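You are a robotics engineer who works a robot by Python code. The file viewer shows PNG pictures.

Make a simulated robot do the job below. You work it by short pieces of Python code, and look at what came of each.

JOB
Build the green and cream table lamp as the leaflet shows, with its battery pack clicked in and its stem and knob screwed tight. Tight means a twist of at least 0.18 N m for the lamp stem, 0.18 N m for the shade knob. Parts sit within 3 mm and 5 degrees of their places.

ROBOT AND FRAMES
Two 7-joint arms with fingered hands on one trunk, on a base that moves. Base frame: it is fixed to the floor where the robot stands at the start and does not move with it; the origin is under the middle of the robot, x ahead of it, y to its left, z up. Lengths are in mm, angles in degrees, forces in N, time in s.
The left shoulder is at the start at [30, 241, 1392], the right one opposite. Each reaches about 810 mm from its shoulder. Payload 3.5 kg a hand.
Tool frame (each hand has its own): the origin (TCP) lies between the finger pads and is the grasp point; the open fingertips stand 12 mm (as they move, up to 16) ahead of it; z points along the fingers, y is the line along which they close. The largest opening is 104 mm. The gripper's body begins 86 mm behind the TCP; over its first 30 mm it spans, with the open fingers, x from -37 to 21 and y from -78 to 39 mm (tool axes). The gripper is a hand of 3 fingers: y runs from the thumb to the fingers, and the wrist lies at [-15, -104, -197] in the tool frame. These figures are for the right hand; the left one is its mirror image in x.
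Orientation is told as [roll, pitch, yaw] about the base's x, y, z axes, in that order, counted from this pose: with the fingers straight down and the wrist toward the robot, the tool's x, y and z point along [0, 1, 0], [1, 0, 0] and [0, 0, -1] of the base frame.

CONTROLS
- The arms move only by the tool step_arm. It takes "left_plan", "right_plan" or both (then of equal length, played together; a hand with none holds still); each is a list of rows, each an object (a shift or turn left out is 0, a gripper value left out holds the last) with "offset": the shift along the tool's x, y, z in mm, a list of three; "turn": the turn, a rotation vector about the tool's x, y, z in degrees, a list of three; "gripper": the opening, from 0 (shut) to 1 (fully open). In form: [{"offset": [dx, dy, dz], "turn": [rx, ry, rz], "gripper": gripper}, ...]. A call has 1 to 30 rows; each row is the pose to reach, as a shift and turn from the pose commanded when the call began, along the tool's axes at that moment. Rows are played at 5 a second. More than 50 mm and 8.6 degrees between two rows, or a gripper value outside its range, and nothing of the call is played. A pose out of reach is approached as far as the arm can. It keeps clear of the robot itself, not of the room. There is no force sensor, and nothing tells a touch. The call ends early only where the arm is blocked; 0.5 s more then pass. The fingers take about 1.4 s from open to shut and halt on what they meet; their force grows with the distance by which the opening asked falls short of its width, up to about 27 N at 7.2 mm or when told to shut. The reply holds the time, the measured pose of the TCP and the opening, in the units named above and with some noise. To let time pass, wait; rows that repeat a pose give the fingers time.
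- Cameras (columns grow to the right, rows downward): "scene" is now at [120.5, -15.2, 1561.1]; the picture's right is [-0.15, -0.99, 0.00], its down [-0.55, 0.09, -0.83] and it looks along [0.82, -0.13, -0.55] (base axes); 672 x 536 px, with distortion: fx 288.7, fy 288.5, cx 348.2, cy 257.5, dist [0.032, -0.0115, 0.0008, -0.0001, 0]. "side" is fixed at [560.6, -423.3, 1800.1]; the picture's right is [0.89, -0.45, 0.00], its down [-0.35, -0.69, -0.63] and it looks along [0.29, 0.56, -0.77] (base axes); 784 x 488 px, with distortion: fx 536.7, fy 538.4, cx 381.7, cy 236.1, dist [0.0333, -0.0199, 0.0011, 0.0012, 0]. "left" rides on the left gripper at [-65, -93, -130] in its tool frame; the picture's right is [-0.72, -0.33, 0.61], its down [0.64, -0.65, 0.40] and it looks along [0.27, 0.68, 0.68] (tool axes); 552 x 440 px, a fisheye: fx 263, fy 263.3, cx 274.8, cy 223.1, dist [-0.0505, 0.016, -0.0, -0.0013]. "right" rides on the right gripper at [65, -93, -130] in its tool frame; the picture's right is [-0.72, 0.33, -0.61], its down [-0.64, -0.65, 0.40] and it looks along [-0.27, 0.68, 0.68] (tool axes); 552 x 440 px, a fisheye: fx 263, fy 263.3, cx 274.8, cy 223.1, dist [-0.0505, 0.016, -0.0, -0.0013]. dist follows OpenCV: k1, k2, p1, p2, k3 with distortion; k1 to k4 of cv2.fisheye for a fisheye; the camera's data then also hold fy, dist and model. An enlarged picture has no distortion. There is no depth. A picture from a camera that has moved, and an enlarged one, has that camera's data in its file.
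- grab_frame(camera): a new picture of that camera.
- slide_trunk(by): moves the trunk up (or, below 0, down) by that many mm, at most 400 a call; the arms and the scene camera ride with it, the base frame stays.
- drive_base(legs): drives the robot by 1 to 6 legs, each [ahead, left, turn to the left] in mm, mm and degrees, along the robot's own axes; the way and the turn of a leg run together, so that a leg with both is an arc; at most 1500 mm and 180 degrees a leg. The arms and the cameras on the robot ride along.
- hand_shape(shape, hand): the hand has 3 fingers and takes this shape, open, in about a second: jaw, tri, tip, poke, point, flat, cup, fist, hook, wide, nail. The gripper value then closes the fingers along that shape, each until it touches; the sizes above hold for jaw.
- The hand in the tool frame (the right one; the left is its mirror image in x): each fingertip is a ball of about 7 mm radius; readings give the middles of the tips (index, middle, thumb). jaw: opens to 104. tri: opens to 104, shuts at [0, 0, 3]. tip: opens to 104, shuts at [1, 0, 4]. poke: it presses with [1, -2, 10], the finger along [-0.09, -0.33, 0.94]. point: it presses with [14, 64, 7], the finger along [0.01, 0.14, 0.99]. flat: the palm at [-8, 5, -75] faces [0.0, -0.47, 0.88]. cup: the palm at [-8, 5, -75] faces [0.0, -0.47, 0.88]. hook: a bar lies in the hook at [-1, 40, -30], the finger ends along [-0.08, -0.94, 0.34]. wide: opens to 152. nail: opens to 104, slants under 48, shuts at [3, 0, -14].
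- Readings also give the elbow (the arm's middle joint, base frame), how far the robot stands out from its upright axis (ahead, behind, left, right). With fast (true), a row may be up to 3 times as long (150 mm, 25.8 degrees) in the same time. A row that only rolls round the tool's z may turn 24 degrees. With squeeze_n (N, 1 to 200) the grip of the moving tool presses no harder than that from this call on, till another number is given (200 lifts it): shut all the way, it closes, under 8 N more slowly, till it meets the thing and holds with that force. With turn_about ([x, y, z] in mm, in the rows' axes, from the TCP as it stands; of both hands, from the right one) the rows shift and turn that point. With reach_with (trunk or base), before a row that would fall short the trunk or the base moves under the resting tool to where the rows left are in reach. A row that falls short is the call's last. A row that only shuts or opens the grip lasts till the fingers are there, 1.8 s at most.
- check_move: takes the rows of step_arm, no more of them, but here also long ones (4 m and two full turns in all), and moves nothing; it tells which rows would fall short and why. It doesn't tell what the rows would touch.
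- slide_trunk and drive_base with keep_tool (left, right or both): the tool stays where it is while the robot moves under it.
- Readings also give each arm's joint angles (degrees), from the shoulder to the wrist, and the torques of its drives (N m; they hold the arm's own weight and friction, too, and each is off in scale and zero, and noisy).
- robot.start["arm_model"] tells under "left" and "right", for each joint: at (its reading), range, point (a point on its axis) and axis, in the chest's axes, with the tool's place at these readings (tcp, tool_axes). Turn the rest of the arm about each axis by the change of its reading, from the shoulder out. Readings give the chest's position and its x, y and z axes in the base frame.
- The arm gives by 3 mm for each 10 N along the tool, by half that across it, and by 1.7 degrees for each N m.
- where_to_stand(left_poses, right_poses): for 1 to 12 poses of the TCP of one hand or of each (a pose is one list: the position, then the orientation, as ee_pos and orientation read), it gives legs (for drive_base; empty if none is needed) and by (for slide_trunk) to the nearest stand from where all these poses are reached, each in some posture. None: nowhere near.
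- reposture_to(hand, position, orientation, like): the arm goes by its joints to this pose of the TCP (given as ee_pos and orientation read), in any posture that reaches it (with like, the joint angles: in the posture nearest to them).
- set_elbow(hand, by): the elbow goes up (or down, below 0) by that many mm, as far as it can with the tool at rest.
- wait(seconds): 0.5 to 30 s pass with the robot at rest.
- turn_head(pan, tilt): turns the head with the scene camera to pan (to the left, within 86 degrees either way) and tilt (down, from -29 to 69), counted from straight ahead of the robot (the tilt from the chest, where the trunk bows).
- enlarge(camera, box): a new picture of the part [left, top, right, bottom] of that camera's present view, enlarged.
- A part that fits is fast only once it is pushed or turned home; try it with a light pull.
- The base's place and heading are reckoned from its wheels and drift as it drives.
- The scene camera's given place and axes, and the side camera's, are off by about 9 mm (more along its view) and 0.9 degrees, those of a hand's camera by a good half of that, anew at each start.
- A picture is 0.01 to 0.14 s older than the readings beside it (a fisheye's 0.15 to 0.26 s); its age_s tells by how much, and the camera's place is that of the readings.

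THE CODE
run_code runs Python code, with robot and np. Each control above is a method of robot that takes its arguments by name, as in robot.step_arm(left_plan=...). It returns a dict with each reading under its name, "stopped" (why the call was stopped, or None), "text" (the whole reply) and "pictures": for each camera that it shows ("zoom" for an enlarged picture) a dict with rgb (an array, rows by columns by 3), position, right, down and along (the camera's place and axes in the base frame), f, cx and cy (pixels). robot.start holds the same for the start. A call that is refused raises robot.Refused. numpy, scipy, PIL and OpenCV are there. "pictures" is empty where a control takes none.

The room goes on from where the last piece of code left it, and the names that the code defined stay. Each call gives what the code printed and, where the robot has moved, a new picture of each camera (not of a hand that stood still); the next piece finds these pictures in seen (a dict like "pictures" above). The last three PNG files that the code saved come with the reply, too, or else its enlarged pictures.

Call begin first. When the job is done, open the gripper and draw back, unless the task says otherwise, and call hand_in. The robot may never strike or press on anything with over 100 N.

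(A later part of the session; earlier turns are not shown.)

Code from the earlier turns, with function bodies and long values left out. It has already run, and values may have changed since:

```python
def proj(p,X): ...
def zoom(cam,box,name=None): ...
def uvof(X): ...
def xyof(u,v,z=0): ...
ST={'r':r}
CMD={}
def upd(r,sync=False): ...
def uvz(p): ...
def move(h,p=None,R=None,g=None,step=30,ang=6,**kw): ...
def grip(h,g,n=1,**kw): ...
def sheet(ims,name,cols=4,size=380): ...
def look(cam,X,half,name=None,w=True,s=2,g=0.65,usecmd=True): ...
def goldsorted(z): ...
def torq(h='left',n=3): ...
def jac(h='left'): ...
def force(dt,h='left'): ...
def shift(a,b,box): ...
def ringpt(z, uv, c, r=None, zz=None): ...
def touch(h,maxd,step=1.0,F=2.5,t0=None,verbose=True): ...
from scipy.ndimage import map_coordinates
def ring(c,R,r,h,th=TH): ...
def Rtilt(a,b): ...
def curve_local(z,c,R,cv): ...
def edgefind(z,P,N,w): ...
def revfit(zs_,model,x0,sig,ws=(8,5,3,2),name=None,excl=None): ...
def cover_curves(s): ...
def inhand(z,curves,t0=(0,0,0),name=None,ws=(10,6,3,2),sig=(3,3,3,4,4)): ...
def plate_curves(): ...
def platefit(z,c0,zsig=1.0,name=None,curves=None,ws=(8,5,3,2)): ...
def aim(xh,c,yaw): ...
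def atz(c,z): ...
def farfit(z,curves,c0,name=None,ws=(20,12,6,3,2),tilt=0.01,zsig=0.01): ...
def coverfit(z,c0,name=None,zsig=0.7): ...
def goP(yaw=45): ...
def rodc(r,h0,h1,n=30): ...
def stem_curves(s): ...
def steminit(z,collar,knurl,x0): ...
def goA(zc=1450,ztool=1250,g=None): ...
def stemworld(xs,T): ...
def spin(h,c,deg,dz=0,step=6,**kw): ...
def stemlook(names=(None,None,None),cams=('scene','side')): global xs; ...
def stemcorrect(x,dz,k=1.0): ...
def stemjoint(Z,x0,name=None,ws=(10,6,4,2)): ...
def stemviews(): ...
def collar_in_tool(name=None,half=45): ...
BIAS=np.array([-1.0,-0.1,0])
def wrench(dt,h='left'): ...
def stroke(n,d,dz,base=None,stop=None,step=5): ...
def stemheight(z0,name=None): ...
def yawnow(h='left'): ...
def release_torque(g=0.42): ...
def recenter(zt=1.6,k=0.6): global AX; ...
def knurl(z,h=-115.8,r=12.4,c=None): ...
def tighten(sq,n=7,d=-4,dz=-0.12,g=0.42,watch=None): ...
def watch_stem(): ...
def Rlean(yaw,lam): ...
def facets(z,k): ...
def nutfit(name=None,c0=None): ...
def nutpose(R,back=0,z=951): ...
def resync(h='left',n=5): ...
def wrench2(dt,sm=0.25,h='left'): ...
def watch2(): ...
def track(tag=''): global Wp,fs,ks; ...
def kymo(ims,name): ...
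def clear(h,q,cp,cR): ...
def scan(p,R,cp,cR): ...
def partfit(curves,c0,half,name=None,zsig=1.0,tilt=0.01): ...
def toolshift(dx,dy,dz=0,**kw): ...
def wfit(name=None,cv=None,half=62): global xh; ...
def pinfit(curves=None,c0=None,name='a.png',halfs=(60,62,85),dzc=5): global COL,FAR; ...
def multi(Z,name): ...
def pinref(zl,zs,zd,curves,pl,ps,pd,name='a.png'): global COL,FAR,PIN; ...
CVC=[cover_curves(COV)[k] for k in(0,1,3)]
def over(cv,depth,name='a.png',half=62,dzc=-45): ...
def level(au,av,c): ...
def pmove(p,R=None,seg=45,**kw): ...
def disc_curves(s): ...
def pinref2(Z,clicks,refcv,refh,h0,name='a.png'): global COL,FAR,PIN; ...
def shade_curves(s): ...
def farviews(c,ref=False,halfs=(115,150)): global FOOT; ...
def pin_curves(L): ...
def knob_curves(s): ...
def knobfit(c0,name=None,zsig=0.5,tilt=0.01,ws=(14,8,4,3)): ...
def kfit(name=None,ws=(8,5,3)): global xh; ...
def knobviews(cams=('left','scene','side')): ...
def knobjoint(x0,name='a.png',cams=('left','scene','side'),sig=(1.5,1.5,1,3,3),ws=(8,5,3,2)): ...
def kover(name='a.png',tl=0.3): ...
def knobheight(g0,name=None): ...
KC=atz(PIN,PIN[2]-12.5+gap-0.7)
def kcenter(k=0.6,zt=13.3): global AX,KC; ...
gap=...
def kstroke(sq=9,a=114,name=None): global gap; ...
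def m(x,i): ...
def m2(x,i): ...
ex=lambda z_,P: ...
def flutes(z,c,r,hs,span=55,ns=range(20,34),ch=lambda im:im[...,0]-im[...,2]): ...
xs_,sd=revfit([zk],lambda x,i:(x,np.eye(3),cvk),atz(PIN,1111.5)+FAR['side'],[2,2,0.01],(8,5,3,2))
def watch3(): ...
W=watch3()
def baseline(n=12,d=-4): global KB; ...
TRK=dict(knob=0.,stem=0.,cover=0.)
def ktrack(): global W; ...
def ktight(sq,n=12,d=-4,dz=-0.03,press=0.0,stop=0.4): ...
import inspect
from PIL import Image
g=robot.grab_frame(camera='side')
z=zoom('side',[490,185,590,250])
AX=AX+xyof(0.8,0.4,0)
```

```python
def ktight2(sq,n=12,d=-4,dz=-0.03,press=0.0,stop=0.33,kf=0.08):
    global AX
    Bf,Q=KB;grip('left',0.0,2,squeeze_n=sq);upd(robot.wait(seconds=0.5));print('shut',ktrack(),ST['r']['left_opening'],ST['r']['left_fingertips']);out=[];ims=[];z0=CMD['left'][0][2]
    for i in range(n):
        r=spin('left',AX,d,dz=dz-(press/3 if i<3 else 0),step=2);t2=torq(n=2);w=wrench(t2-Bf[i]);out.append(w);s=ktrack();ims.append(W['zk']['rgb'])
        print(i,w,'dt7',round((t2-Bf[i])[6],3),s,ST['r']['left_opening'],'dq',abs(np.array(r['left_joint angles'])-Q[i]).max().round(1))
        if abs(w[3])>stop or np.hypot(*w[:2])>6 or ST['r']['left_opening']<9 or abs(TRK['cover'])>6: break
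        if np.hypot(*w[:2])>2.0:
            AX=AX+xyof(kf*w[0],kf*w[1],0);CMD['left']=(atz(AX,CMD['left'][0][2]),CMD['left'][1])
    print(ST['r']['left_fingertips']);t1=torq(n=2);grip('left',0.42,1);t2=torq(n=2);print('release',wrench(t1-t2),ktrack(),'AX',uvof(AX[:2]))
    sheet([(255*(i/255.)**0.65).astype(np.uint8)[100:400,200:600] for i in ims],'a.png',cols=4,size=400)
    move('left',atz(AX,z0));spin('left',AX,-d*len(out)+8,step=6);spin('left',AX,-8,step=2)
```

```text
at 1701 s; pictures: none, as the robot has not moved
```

```python
def ktight2(sq,n=12,d=-4,dz=-0.03,press=0.0,stop=0.33,kf=0.08):
    global AX
    Bf,Q=KB;grip('left',0.0,2,squeeze_n=sq);upd(robot.wait(seconds=0.5));print('shut',ktrack(),ST['r']['left_opening'],ST['r']['left_fingertips']);out=[];ims=[];z0=CMD['left'][0][2]
    for i in range(n):
        r=spin('left',AX,d,dz=dz-(press/3 if i<3 else 0),step=2);t2=torq(n=2);w=wrench(t2-Bf[i]);out.append(w);s=ktrack();ims.append(W['zk']['rgb'])
        print(i,w,'dt7',round((t2-Bf[i])[6],3),s,ST['r']['left_opening'],'dq',abs(np.array(r['left_joint angles'])-Q[i]).max().round(1))
        if abs(w[3])>stop or np.hypot(*w[:2])>6 or ST['r']['left_opening']<9 or abs(TRK['cover'])>6: break
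        if np.hypot(*w[:2])>2.0:
            AX=AX+xyof(kf*w[0],kf*w[1],0);move('left',atz(AX,CMD['left'][0][2]))
    print(ST['r']['left_fingertips']);t1=torq(n=2);grip('left',0.42,1);t2=torq(n=2);print('release',wrench(t1-t2),ktrack(),'AX',uvof(AX[:2]))
    sheet([(255*(i/255.)**0.65).astype(np.uint8)[100:400,200:600] for i in ims],'a.png',cols=4,size=400)
    move('left',atz(AX,z0));spin('left',AX,-d*len(out)+8,step=6);spin('left',AX,-8,step=2)
ktight2(22,press=0.6)
```

```text
shut knob -85.9 (735) stem -1.3 cover -0.4 base [638.54 264.62] 17.7 [[-9.4, 15.1, 4.2], [10.5, 13.4, 2.8], [0.3, -18.1, 2.6]]
0 [ 0.1   0.6  -0.4   0.08] dt7 -0.05 knob -86.3 (697) stem -1.4 cover -0.2 base [638.56 264.61] 17.2 dq 0.9
1 [-0.4   0.7   0.2   0.15] dt7 -0.082 knob -89.8 (695) stem -1.9 cover -0.3 base [638.54 264.61] 16.9 dq 1.0
2 [-0.3   3.9  -0.4   0.23] dt7 0.036 knob -90.6 (515) stem -1.1 cover -0.3 base [638.57 264.57] 16.6 dq 0.8
3 [-1.2   4.1   0.1   0.06] dt7 0.15 knob -90.0 (480) stem -1.0 cover -0.7 base [638.57 264.56] 17.1 dq 1.0
4 [-0.4   4.9   0.2   0.02] dt7 0.183 knob -89.7 (386) stem -0.7 cover -0.2 base [638.54 264.52] 16.4 dq 0.9
5 [-0.3   4.7  -0.1   0.15] dt7 0.082 knob -90.2 (367) stem -0.8 cover -0.2 base [638.6  264.51] 16.5 dq 1.0
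6 [ 0.9   4.8  -0.1   0.26] dt7 0.011 knob -90.4 (279) stem -2.4 cover -0.9 base [639.03 264.34] 16.5 dq 0.9
7 [2.7  3.   0.6  0.24] dt7 -0.09 knob -89.5 (186) stem -3.4 cover -2.7 base [640.29 263.53] 16.4 dq 0.9
8 [ 3.6   4.   -0.4   0.16] dt7 0.039 knob -94.1 (94) stem -4.5 cover -2.7 base [640.18 263.34] 15.6 dq 0.9
9 [2.6  5.1  0.9  0.09] dt7 0.123 knob -97.1 (84) stem -5.6 cover -2.7 base [640.23 262.93] 15.3 dq 1.0
10 [2.9  4.8  1.   0.11] dt7 0.097 knob -96.9 (62) stem -5.5 cover -2.9 base [640.39 262.86] 15.7 dq 1.0
11 [4.4  3.2  0.3  0.18] dt7 0.027 knob -106.0 (50) stem -11.0 cover -2.2 base [638.02 265.96] 15.9 dq 1.1
[[-7.0, 18.5, 4.3], [9.0, 4.9, -0.7], [0.0, -14.6, 2.3]]
release [4.7  3.5  0.   0.07] knob -113.0 (110) stem -8.7 cover -1.6 base [638.   265.99] AX [654.59 264.38]
at 1735 s; pictures: scene, left, side, a.png
```

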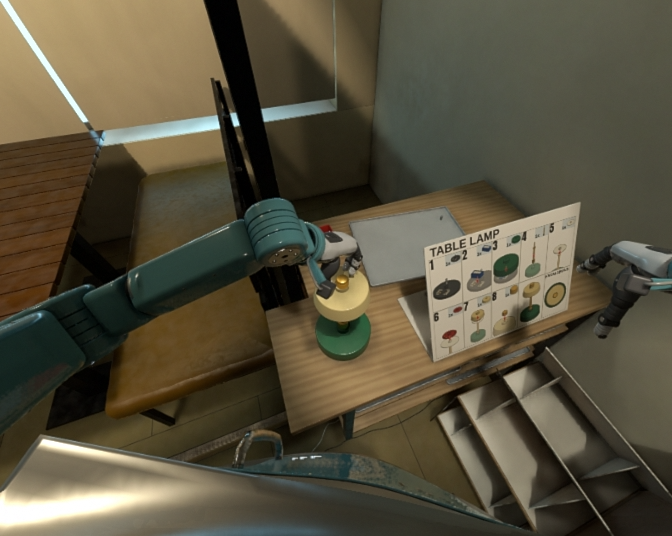

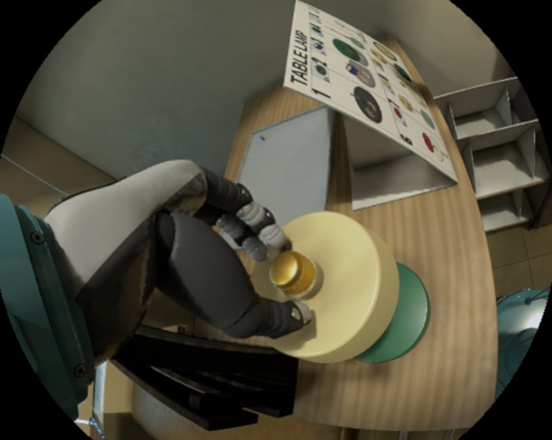

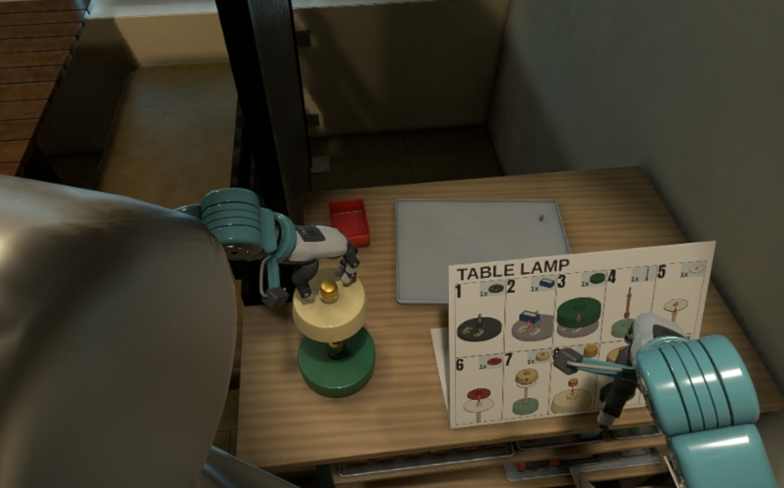

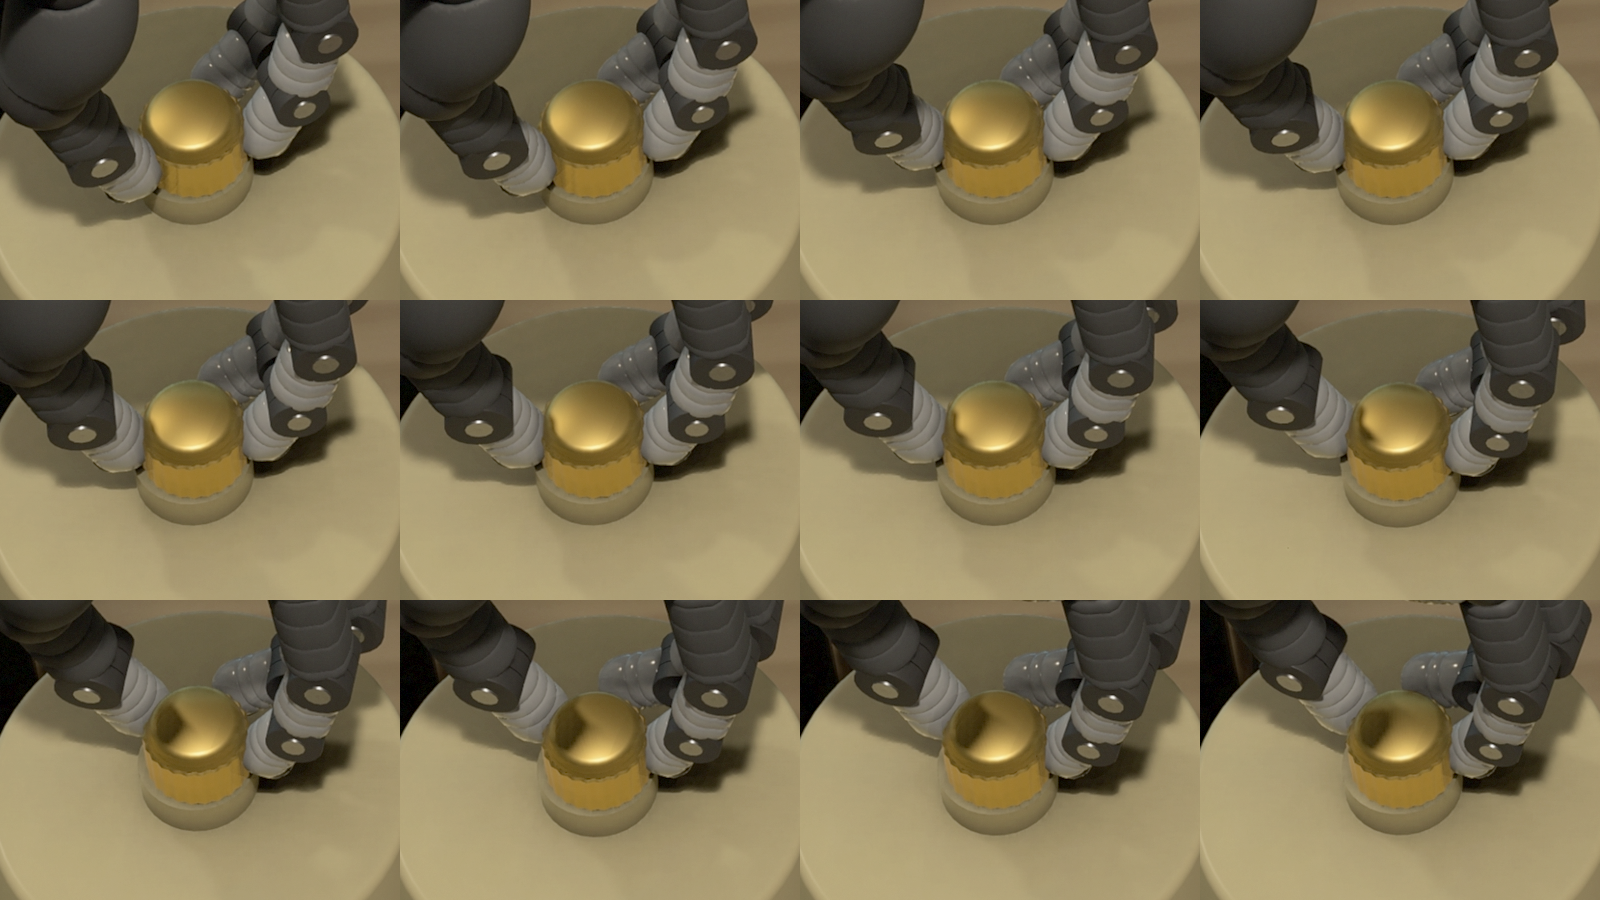

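```python
print('xs_',xs_,uvz(xs_),'PIN',uvz(PIN),'FAR',FAR,'KC',uvz(KC),'gap',gap,'BIAS',BIAS)
import shutil; shutil.copy('a.png','run_last.png')
zn=look('side',atz(PIN,930)+FAR['side'],90,name='b.png',s=1)
zk=look('side',atz(PIN,1116)+FAR['side'],30,name='a.png',s=1)
```

```text
xs_ [ 692.93   20.07 1111.5 ] [ 639.71  267.06 1111.5 ] PIN [ 654.96  259.34 1122.82] FAR {'scene': array([-6.91, 13.82,  0.  ]), 'side': array([-11.93,  11.66,  -0.  ])} KC [ 655.28  260.46 1111.5 ] gap 2.0702785672617576 BIAS [-1.  -0.1  0. ]
at 1736 s; pictures: scene, side, run_last.png, b.png, a.png
```

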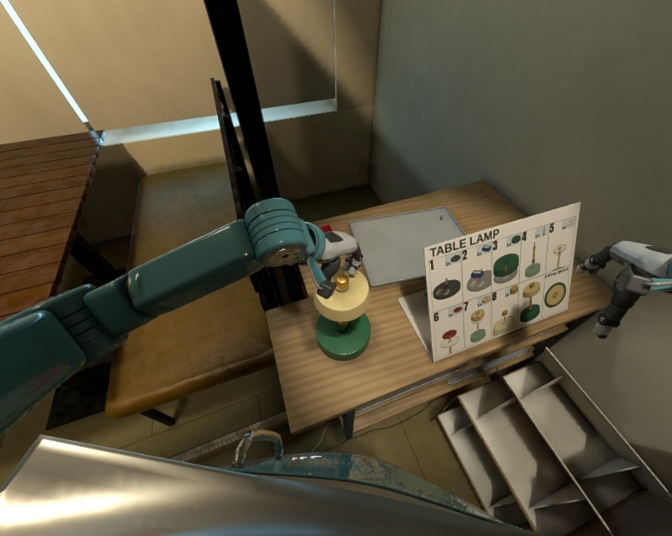

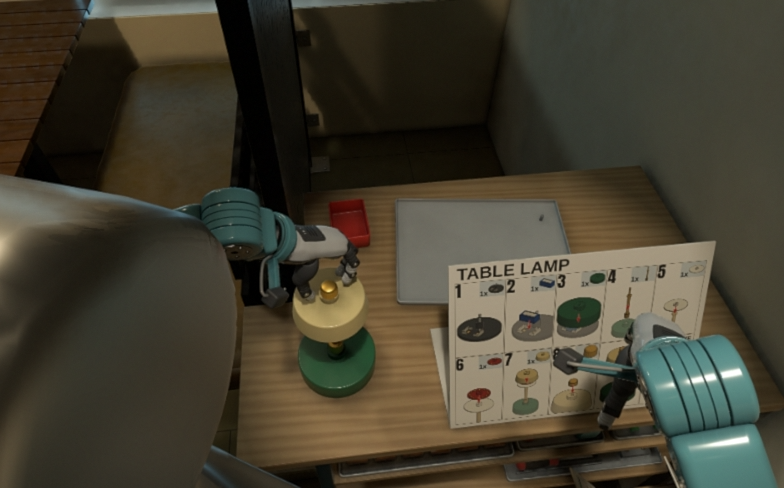

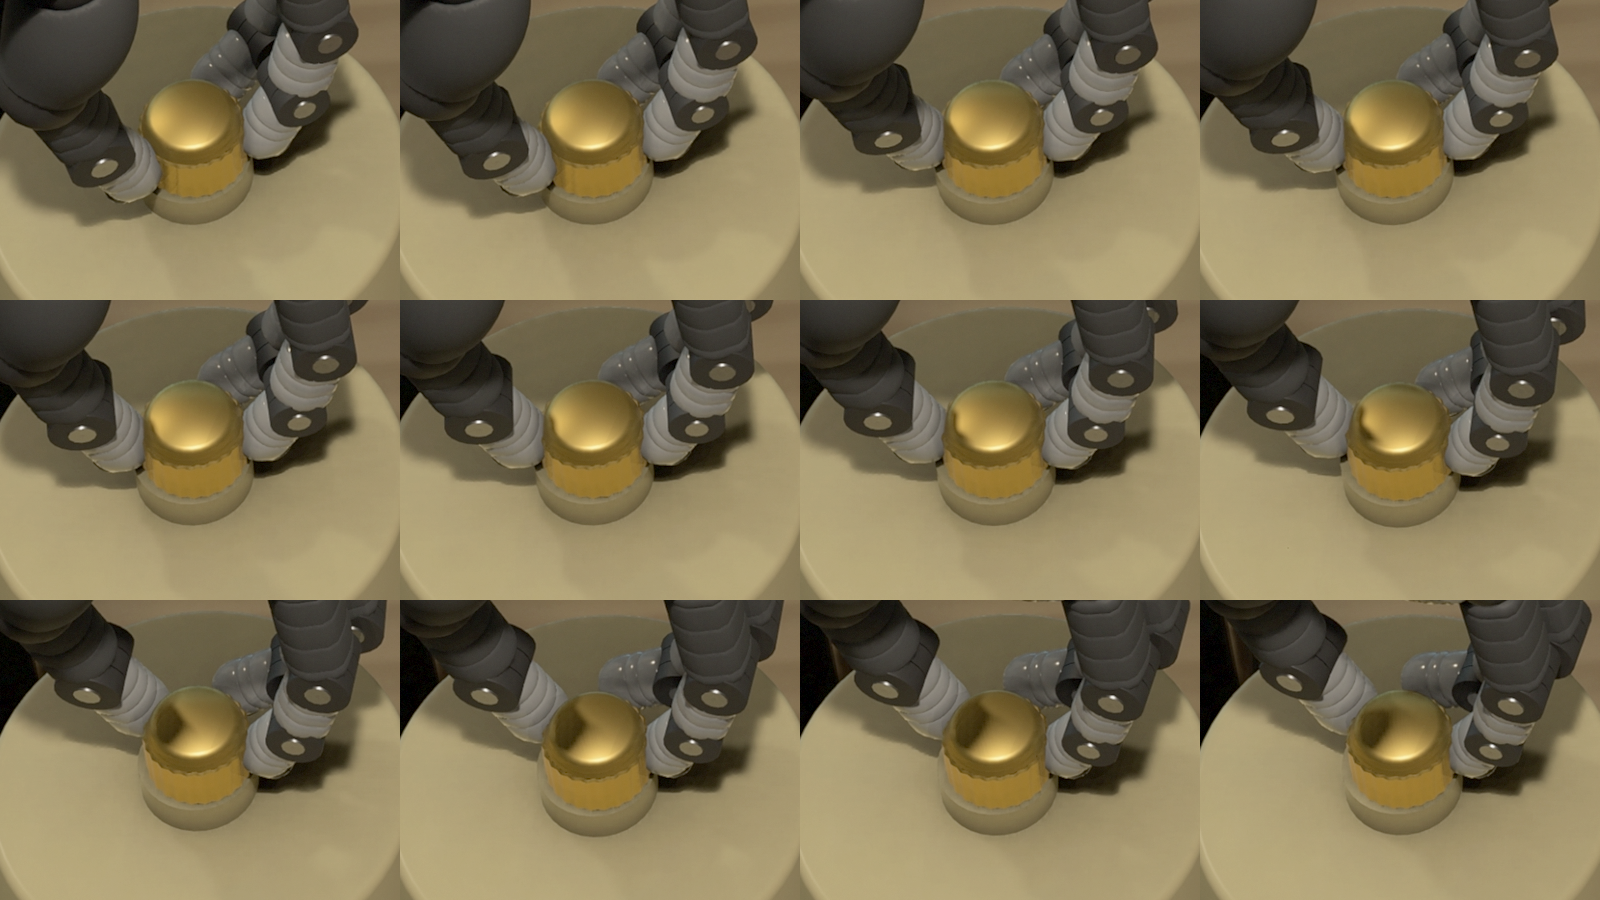

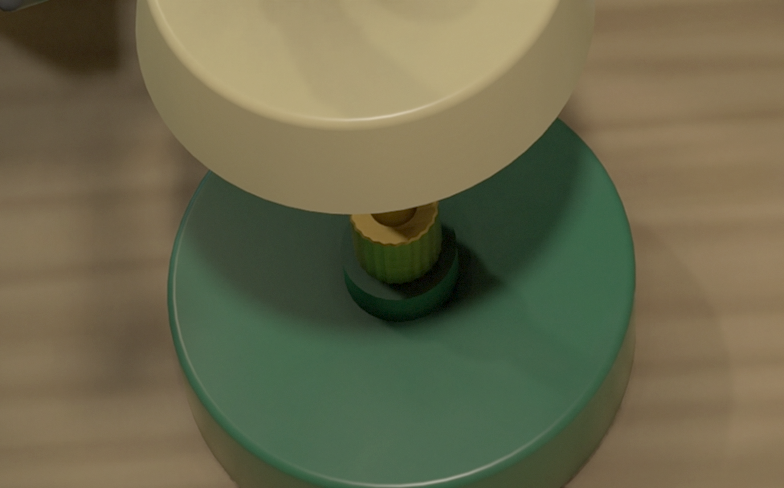

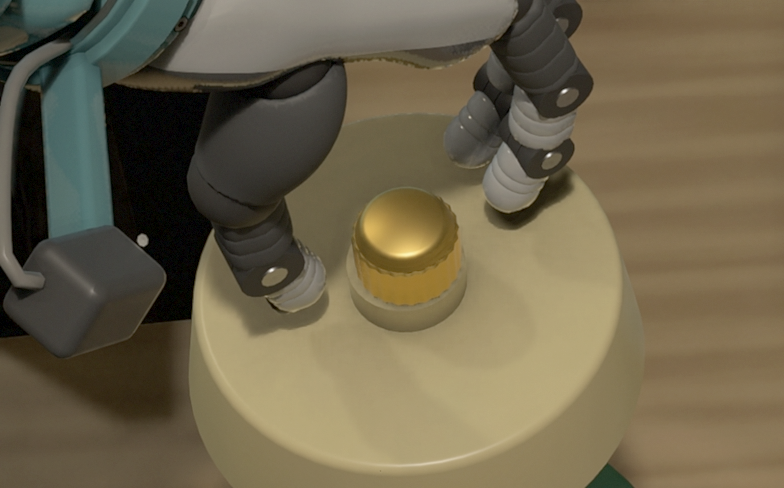

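```python
from scipy.optimize import minimize
from scipy.ndimage import gaussian_filter
S=np.array(Image.open('run_last.png')).astype(float);S=255*(S/255)**(1/0.65)
tiles=[]
for k in range(12):
    full=np.zeros((488,784,3));full[100:400,200:600]=S[(k//4)*300:(k//4)*300+300,(k%4)*400:(k%4+1)*400];tiles.append(full)
REF=tiles[2]
def gradim(im):
    g=np.log(gaussian_filter(im.astype(float).sum(2),1.0)+10);return g-gaussian_filter(g,4)
yy,xx=np.mgrid[0:488,0:784]
# hub's lower arc and the shade's left / right lower rim
mk=((np.hypot((xx-393)/59.,(yy-277)/48.)-1).__abs__()<0.13)&(yy>292)
GR=gradim(REF);my,mx=np.nonzero(mk);ref=GR[my,mx]
def hubshift(im,s0=(0,0)):
    G=gradim(im)
    def f(s):
        v=map_coordinates(G,[my+s[1],mx+s[0]],order=1);return -np.corrcoef(v,ref)[0,1]
    best=min(((f((s0[0]+a,s0[1]+b)),s0[0]+a,s0[1]+b) for a in range(-18,19,2) for b in range(-18,19,2)))
    r=minimize(f,best[1:],method='Nelder-Mead',options=dict(xatol=0.02,initial_simplex=np.array(best[1:])+np.array([[0,0],[1,0],[0,1]])));return r.x,-r.fun
def knobphase(z,s0=(0,0)):
    s,c=hubshift(z['rgb'],s0)
    J=np.array([proj(z,xs_+[1,0,0])-proj(z,xs_),proj(z,xs_+[0,1,0])-proj(z,xs_)]).T
    d=atz(np.r_[np.linalg.solve(J,s),0],0);f=flutes(z,xs_+d,13.2,[-0.4,0,0.4])[24];return f,d,c
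vis=(255*(REF/255)**0.65).astype(np.uint8);vis[mk]=vis[mk]//2+[100,0,0];Image.fromarray(vis).save('a.png')
f0=None
for k,t in enumerate(tiles+[zk['rgb']]):
    z=dict(zk);z['rgb']=t;f,d,c=knobphase(z)
    if f0 is None:f0=f
    print(k,round(np.degrees(np.angle(f/f0))/24,1),round(abs(f)),uvz(d).round(2),round(c,2))
import os; os.remove('run_last.png')
```

```text
0 -0.0 585 [-0.03  0.09  0.  ] 0.8
1 -3.5 580 [-0.02  0.1   0.  ] 0.89
2 -4.5 520 [0. 0. 0.] 1.0
3 -4.0 522 [ 0.03 -0.03  0.  ] 1.0
4 -3.5 525 [ 0.   -0.13  0.  ] 1.0
5 -4.3 470 [ 0.05 -0.09  0.  ] 1.0
6 -6.6 507 [ 0.47 -0.29  0.  ] 0.99
7 3.3 486 [ 1.74 -1.01  0.  ] 0.98
8 2.5 385 [ 1.18 -1.99  0.  ] 0.98
9 2.7 390 [ 0.9  -3.76  0.  ] 0.98
10 2.3 370 [ 0.99 -3.29  0.  ] 0.98
11 0.3 406 [ 2.13 -3.31  0.  ] 0.98
12 0.6 529 [ 3.35 -2.57  0.  ] 0.98
at 1736 s; pictures: a.png
```

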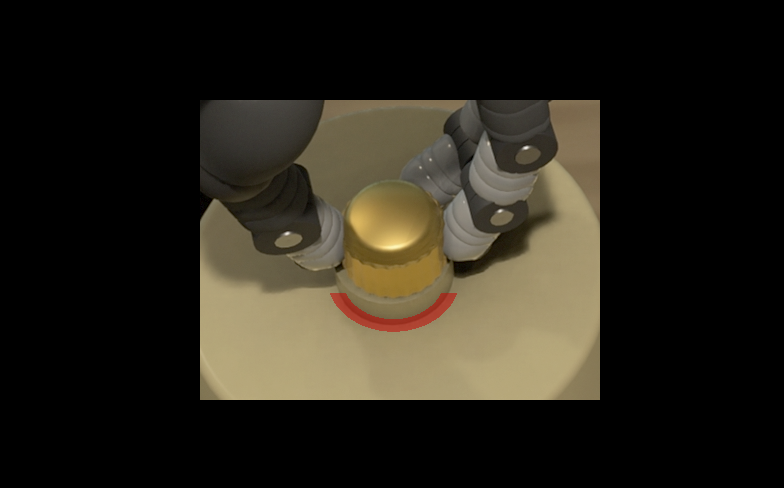

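```python
K0=[atz(PIN,936.59)+FAR['side']+xyof(-1,-4)]
def watch3():
    zk=look('side',atz(PIN,1116)+FAR['side'],30,w=False);zn=look('side',atz(PIN,928)+FAR['side'],80,w=False)
    k=farfit(zn,CVC,K0[0],ws=(20,12,6,3,2))[:3];K0[0]=atz(k,936.59)
    f,d,c=knobphase(zk,(10,5))
    return dict(zk=zk,zn=zn,k=k,d=d,c=c,knob={24:f},stem=flutes(zn,atz(k,960)+xyof(-0.2,1.0),12.4,[-0.5,0,0.5],ch=lambda im:im.sum(2))[26],cover=facets(zn,k)[64])
def ktrack():
    global W
    W2=watch3();dk=np.degrees(np.angle(W2['knob'][24]/W['knob'][24]))/24;dk-=15*(dk>3);TRK['knob']+=dk
    TRK['stem']+=np.degrees(np.angle(W2['stem']/W['stem']))/26;TRK['cover']+=np.degrees(np.angle(W2['cover']/W['cover']))/64;W=W2
    return f"knob {TRK['knob']:.1f} ({abs(W['knob'][24]):.0f}) stem {TRK['stem']:.1f} ({abs(W['stem']):.0f}) cover {TRK['cover']:.1f} ({abs(W['cover']):.2f}) base {uvof(W['k']).round(2)} top {uvof(W['d']).round(2)}"
print(ktrack());TRK['knob']=-100.7;print(ktrack());print(ktrack())
KC=KC+xyof(3.3,-2.6)
AX=xyof(653.4+3.3,260.98-2.6,0);move('left',atz(AX,CMD['left'][0][2]))
for i in range(2): kcenter(k=0.5)
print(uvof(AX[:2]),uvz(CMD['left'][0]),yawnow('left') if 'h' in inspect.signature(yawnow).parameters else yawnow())
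print(jac()[5].round(2))
```

```text
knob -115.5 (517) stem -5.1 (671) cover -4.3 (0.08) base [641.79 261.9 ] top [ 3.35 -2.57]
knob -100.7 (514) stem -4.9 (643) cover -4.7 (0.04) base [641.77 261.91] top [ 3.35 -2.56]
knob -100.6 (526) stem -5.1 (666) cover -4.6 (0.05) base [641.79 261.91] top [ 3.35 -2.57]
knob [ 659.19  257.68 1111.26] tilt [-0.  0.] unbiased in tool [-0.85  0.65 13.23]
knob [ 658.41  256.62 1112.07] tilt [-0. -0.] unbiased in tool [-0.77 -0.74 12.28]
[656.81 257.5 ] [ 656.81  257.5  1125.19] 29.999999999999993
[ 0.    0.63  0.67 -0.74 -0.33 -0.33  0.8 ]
at 1738 s; pictures: scene, left, side, 3221_zoom.png, 3225_zoom.png, 3229_zoom.png
```

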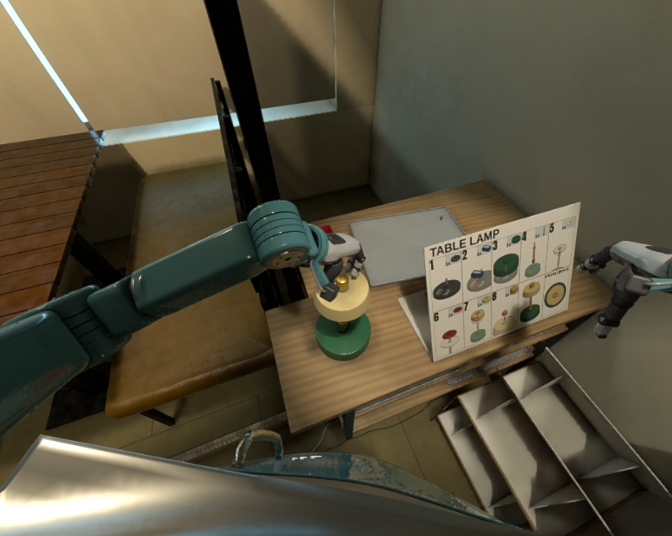

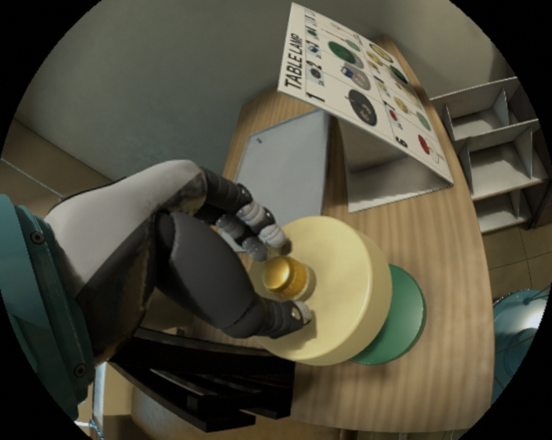

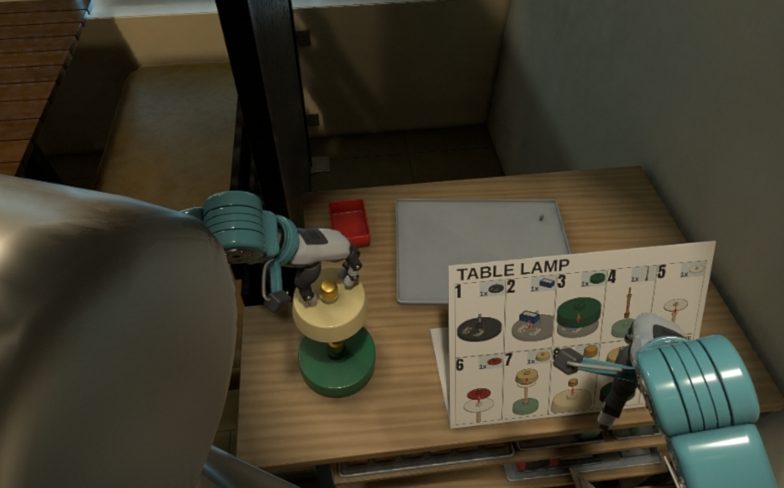

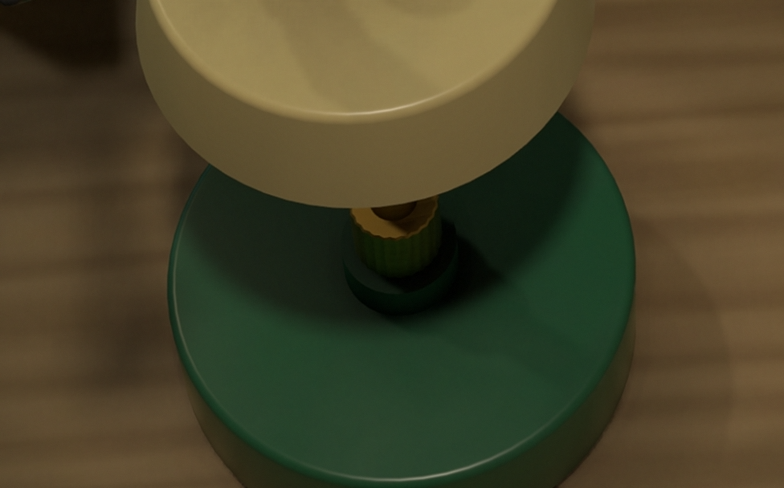

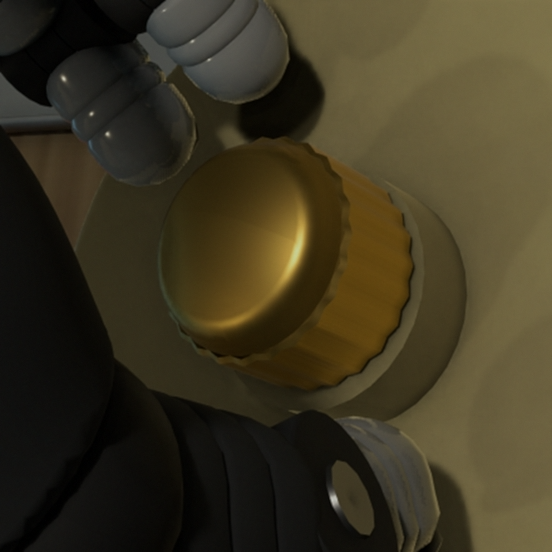

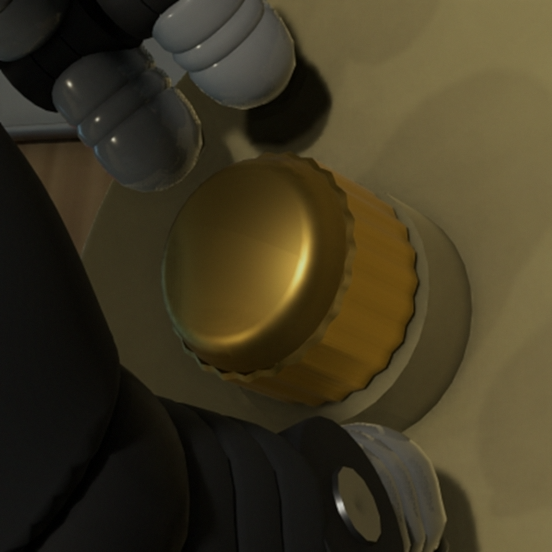

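```python
def tips(n=4):
    T=[np.array(upd(robot.wait(seconds=0.5))['left_fingertips']) for i in range(n)];T=np.mean(T,0)
    A=2*(T[1:,:2]-T[0,:2]);b=(T[1:,:2]**2).sum(1)-(T[0,:2]**2).sum();c=np.linalg.solve(A,b);return T,c,np.linalg.norm(T[0,:2]-c)
spin('left',AX,8,step=4);spin('left',AX,-8,step=2)
t0=torq(n=3)
for sq in (4,12,200):
    grip('left',0.0,2,squeeze_n=sq);T,c,r=tips();t1=torq(n=2);print(sq,T.round(1).tolist(),c.round(2),r.round(2),wrench(t1-t0),ktrack())
Image.fromarray(W['zk']['rgb']).save('a.png')
look('left',atz(KC,1119),30,name='b.png',s=1)
grip('left',0.42,1);t1=torq(n=2);print(wrench(t1-t0),ktrack())
```

```text
4 [[-9.5, 16.6, 4.4], [9.1, 16.5, 5.4], [-0.2, -19.0, 2.6]] [-0.24 -0.02] 18.98 [ 0.6   0.5  -0.4  -0.01] knob -100.2 (514) stem -5.3 (711) cover -4.5 (0.04) base [641.76 261.94] top [ 3.31 -2.57]
12 [[-8.7, 16.2, 4.5], [8.4, 15.6, 3.6], [0.1, -18.8, 2.9]] [-0.72 -0.4 ] 18.42 [ 0.2  -0.   -0.4  -0.03] knob -99.9 (508) stem -5.0 (670) cover -4.3 (0.06) base [641.77 261.91] top [ 3.29 -2.57]
200 [[-8.6, 14.7, 4.3], [10.9, 14.7, 4.7], [0.8, -18.1, 2.4]] [ 1.15 -0.25] 17.85 [-0.   -1.3  -0.7  -0.08] knob -98.6 (518) stem -5.4 (598) cover -4.5 (0.04) base [641.8  261.92] top [ 3.28 -2.55]
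[-0.   -0.1  -0.2   0.04] knob -99.2 (531) stem -5.0 (634) cover -4.6 (0.05) base [641.8  261.91] top [ 3.35 -2.58]
at 1757 s; pictures: scene, side, a.png, b.png
```

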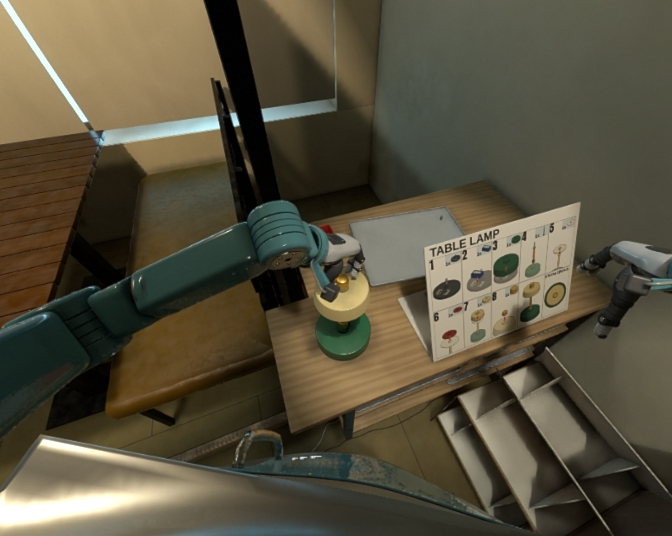

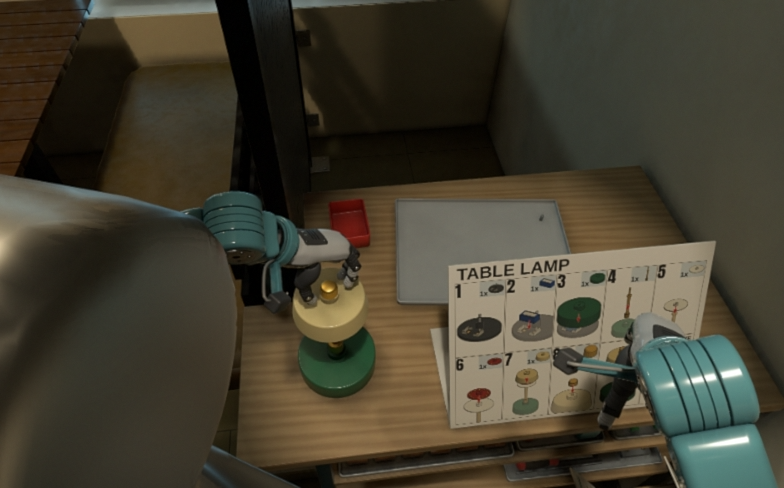

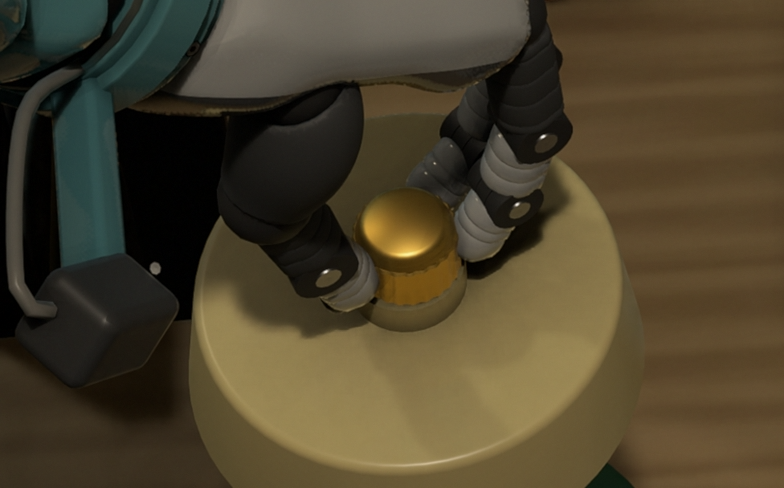

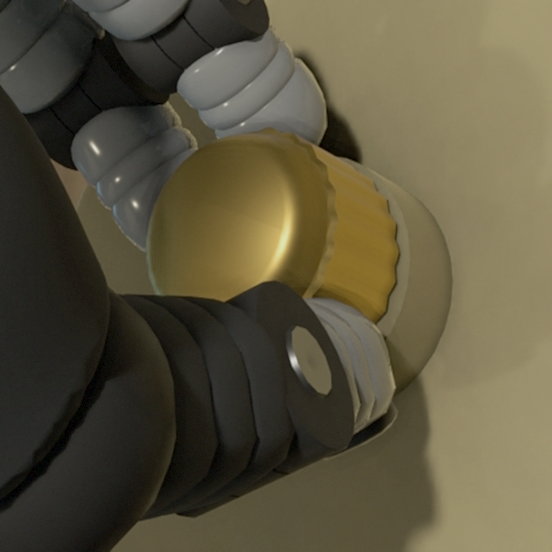

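```python
AX=AX+atz(CMD['left'][1]@[-0.4,-0.2,0],0)
def setoff(dx,z=None):
    move('left',atz(AX-CMD['left'][1]@[dx,0,0],CMD['left'][0][2] if z is None else z))
setoff(1.2,1124.6)
def baseline2(n=6,d=-4):
    global KB
    spin('left',AX,8,step=4);spin('left',AX,-8,step=2);B=[]
    for i in range(n):
        r=spin('left',AX,d,step=2);B.append((torq(n=3),np.array(r['left_joint angles'])))
    spin('left',AX,-d*n+8,step=6);spin('left',AX,-8,step=2)
    ii=np.arange(n);Bs=np.array([b[0] for b in B]);Bf=np.array([np.polyval(np.polyfit(ii,Bs[:,j],1),ii) for j in range(7)]).T
    print('resid',(Bs-Bf).std(0).round(3),'dq/step',((B[-1][1]-B[0][1])/(n-1)).round(1));KB=(Bf,[b[1] for b in B])
def ktight3(sq=200,n=6,d=-4,fmax=3.5,stop=0.45):
    Bf,Q=KB;grip('left',0.0,2,squeeze_n=sq);T,c,r=tips(2);print('shut',c.round(1),r.round(1),ktrack());out=[];ims=[]
    for i in range(n):
        r=spin('left',AX,d,step=2);t2=torq(n=2);w=wrench(t2-Bf[i]);out.append(w);s=ktrack();ims.append(W['zk']['rgb']);T,c,rr=tips(1)
        print(i,w,'Ftool',(xyof(w[0],w[1],0)@CMD['left'][1])[:2].round(1),'dt',(t2-Bf[i])[4:].round(2),s,'c',c.round(1),'dq',abs(np.array(r['left_joint angles'])-Q[i]).max().round(1))
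        if abs(w[3])>stop or np.hypot(*w[:2])>fmax or np.hypot(*(W['d'][:2]-D0[:2]))>1.0: break
    t1=torq(n=2);grip('left',0.42,1);t2=torq(n=2);print('release',wrench(t1-t2),ktrack())
    sheet([(255*(i/255.)**0.65).astype(np.uint8)[100:400,200:600] for i in ims],'a.png',cols=3,size=400)
    spin('left',AX,-d*len(out)+8,step=6);spin('left',AX,-8,step=2)
baseline2();D0=W['d'].copy();ktight3()
```

```text
resid [0.04 0.12 0.02 0.02 0.01 0.01 0.01] dq/step [ 0.7  0.6 -0.2 -1.   3.4  1.7 -4.6]
shut [0.5 0.6] 17.4 knob -98.4 (559) stem -5.2 (659) cover -4.3 (0.04) base [641.77 261.95] top [ 3.3  -2.58]
0 [-2.5   0.6   0.1   0.05] Ftool [ 1.6 -2. ] dt [0.18 0.55 0.06] knob -98.3 (575) stem -5.1 (702) cover -4.4 (0.06) base [641.79 261.92] top [ 3.36 -2.66] c [-0.1  0.3] dq 1.0
1 [-2.9   0.3   0.3   0.05] Ftool [ 1.4 -2.6] dt [0.06 0.56 0.03] knob -98.7 (649) stem -5.1 (657) cover -4.5 (0.05) base [641.81 261.91] top [ 3.41 -2.72] c [ 1.8 -0.2] dq 1.0
2 [-0.6  -0.9  -2.6   0.14] Ftool [-0.7 -0.8] dt [-0.15  0.41 -0.07] knob -102.3 (650) stem -5.2 (621) cover -4.5 (0.05) base [641.82 261.92] top [ 3.42 -2.66] c [ 1.6 -0.2] dq 0.9
3 [-0.8 -0.1 -0.5  0.2] Ftool [ 0.1 -0.8] dt [ 0.08  0.27 -0.11] knob -104.8 (609) stem -5.4 (698) cover -4.7 (0.05) base [641.82 261.94] top [ 3.41 -2.67] c [ 2.6 -0.4] dq 1.1
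4 [-0.8  -1.2  -2.7   0.19] Ftool [-1. -1.] dt [-0.18  0.48 -0.13] knob -108.1 (527) stem -5.4 (720) cover -4.5 (0.06) base [641.82 261.94] top [ 3.41 -2.59] c [2.3 0.1] dq 1.3
5 [-0.1 -0.4 -0.5  0.2] Ftool [-0.4 -0.1] dt [-0.    0.06 -0.16] knob -113.0 (586) stem -5.4 (714) cover -4.8 (0.05) base [641.82 261.94] top [ 3.43 -2.65] c [ 2.3 -0.2] dq 0.7
release [ 0.4  -0.4  -0.6   0.22] knob -113.8 (562) stem -5.4 (574) cover -5.0 (0.06) base [641.82 261.92] top [ 3.45 -2.58]
at 1798 s; pictures: scene, side, a.png
```

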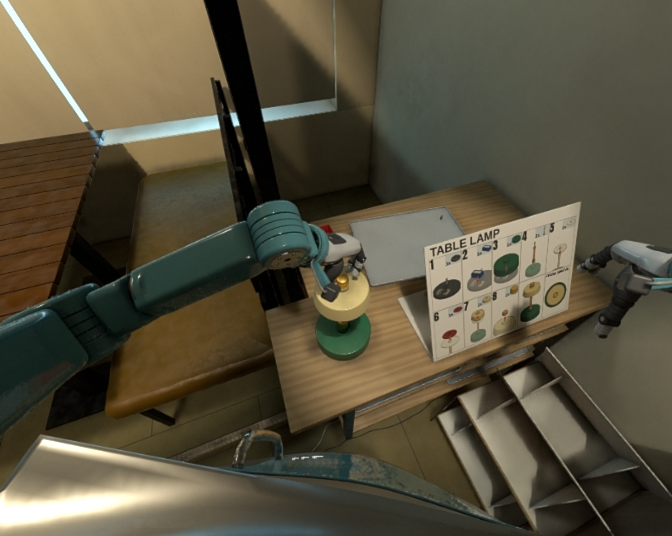

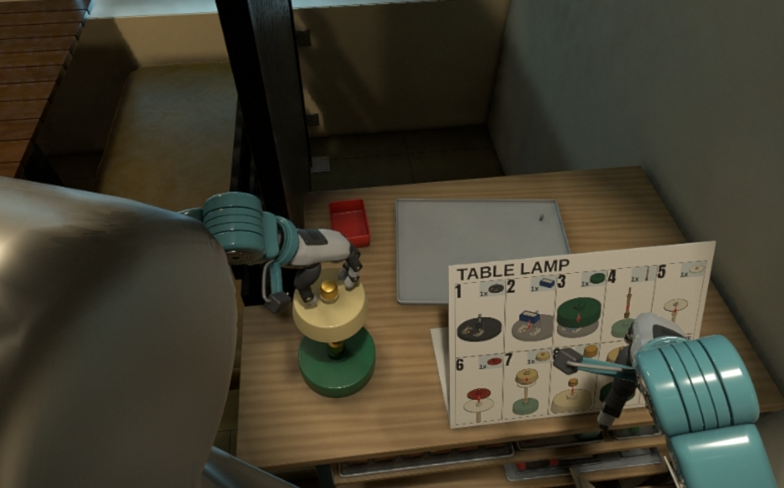

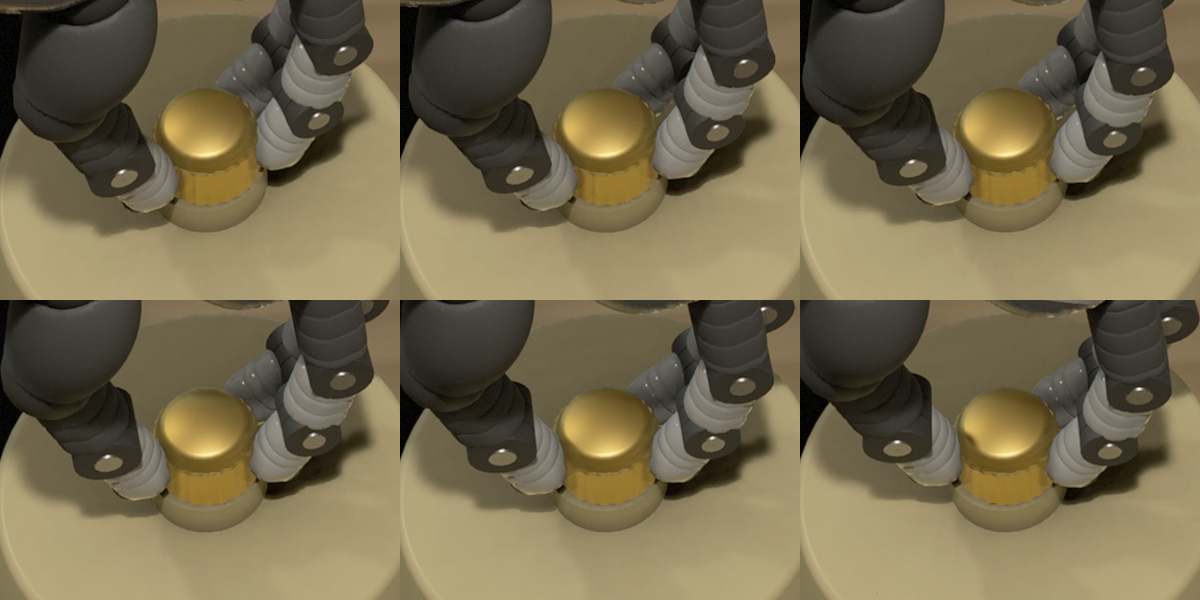

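```python
baseline2(n=12);D0=W['d'].copy();ktight3(n=12,stop=0.36)
```

```text
resid [0.06 0.11 0.04 0.03 0.01 0.03 0.  ] dq/step [ 0.8  0.2 -0.2 -1.4  3.6  0.8 -5.1]
shut [0.2 0.2] 17.8 knob -113.8 (548) stem -5.4 (685) cover -4.8 (0.05) base [641.79 261.93] top [ 3.4  -2.61]
0 [ 0.6  -1.1  -0.6   0.01] Ftool [-1.3  0.1] dt [-0.28 -0.1  -0.06] knob -113.9 (521) stem -5.5 (599) cover -4.7 (0.05) base [641.81 261.93] top [ 3.43 -2.56] c [1.8 0.2] dq 0.9
1 [ 0.6  -0.7  -0.3   0.07] Ftool [-0.9  0.3] dt [-0.2  -0.1  -0.12] knob -114.5 (526) stem -5.6 (691) cover -4.9 (0.05) base [641.8  261.94] top [ 3.43 -2.56] c [ 2.4 -0.6] dq 0.8
2 [ 0.3  -1.4   0.    0.16] Ftool [-1.4 -0.1] dt [-0.21 -0.04 -0.16] knob -115.4 (546) stem -6.0 (657) cover -5.0 (0.06) base [641.81 261.95] top [ 3.42 -2.56] c [ 1.2 -0.3] dq 1.3
3 [ 2.3 -1.5  1.8  0.2] Ftool [-2.   1.9] dt [-0.23 -0.59 -0.27] knob -118.0 (550) stem -6.2 (662) cover -5.0 (0.04) base [641.81 261.96] top [ 3.41 -2.56] c [ 1.2 -0.6] dq 1.2
4 [ 3.6  -1.8   0.4   0.22] Ftool [-2.4  3.2] dt [-0.3  -0.74 -0.3 ] knob -122.3 (533) stem -6.7 (605) cover -5.0 (0.05) base [641.75 261.97] top [ 3.28 -2.56] c [ 2.4 -0.3] dq 0.9
release [ 2.9 -3.8  0.4  0.2] knob -122.9 (472) stem -6.5 (734) cover -5.3 (0.03) base [641.71 261.96] top [ 3.41 -2.53]
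at 1851 s; pictures: scene, side, a.png
```

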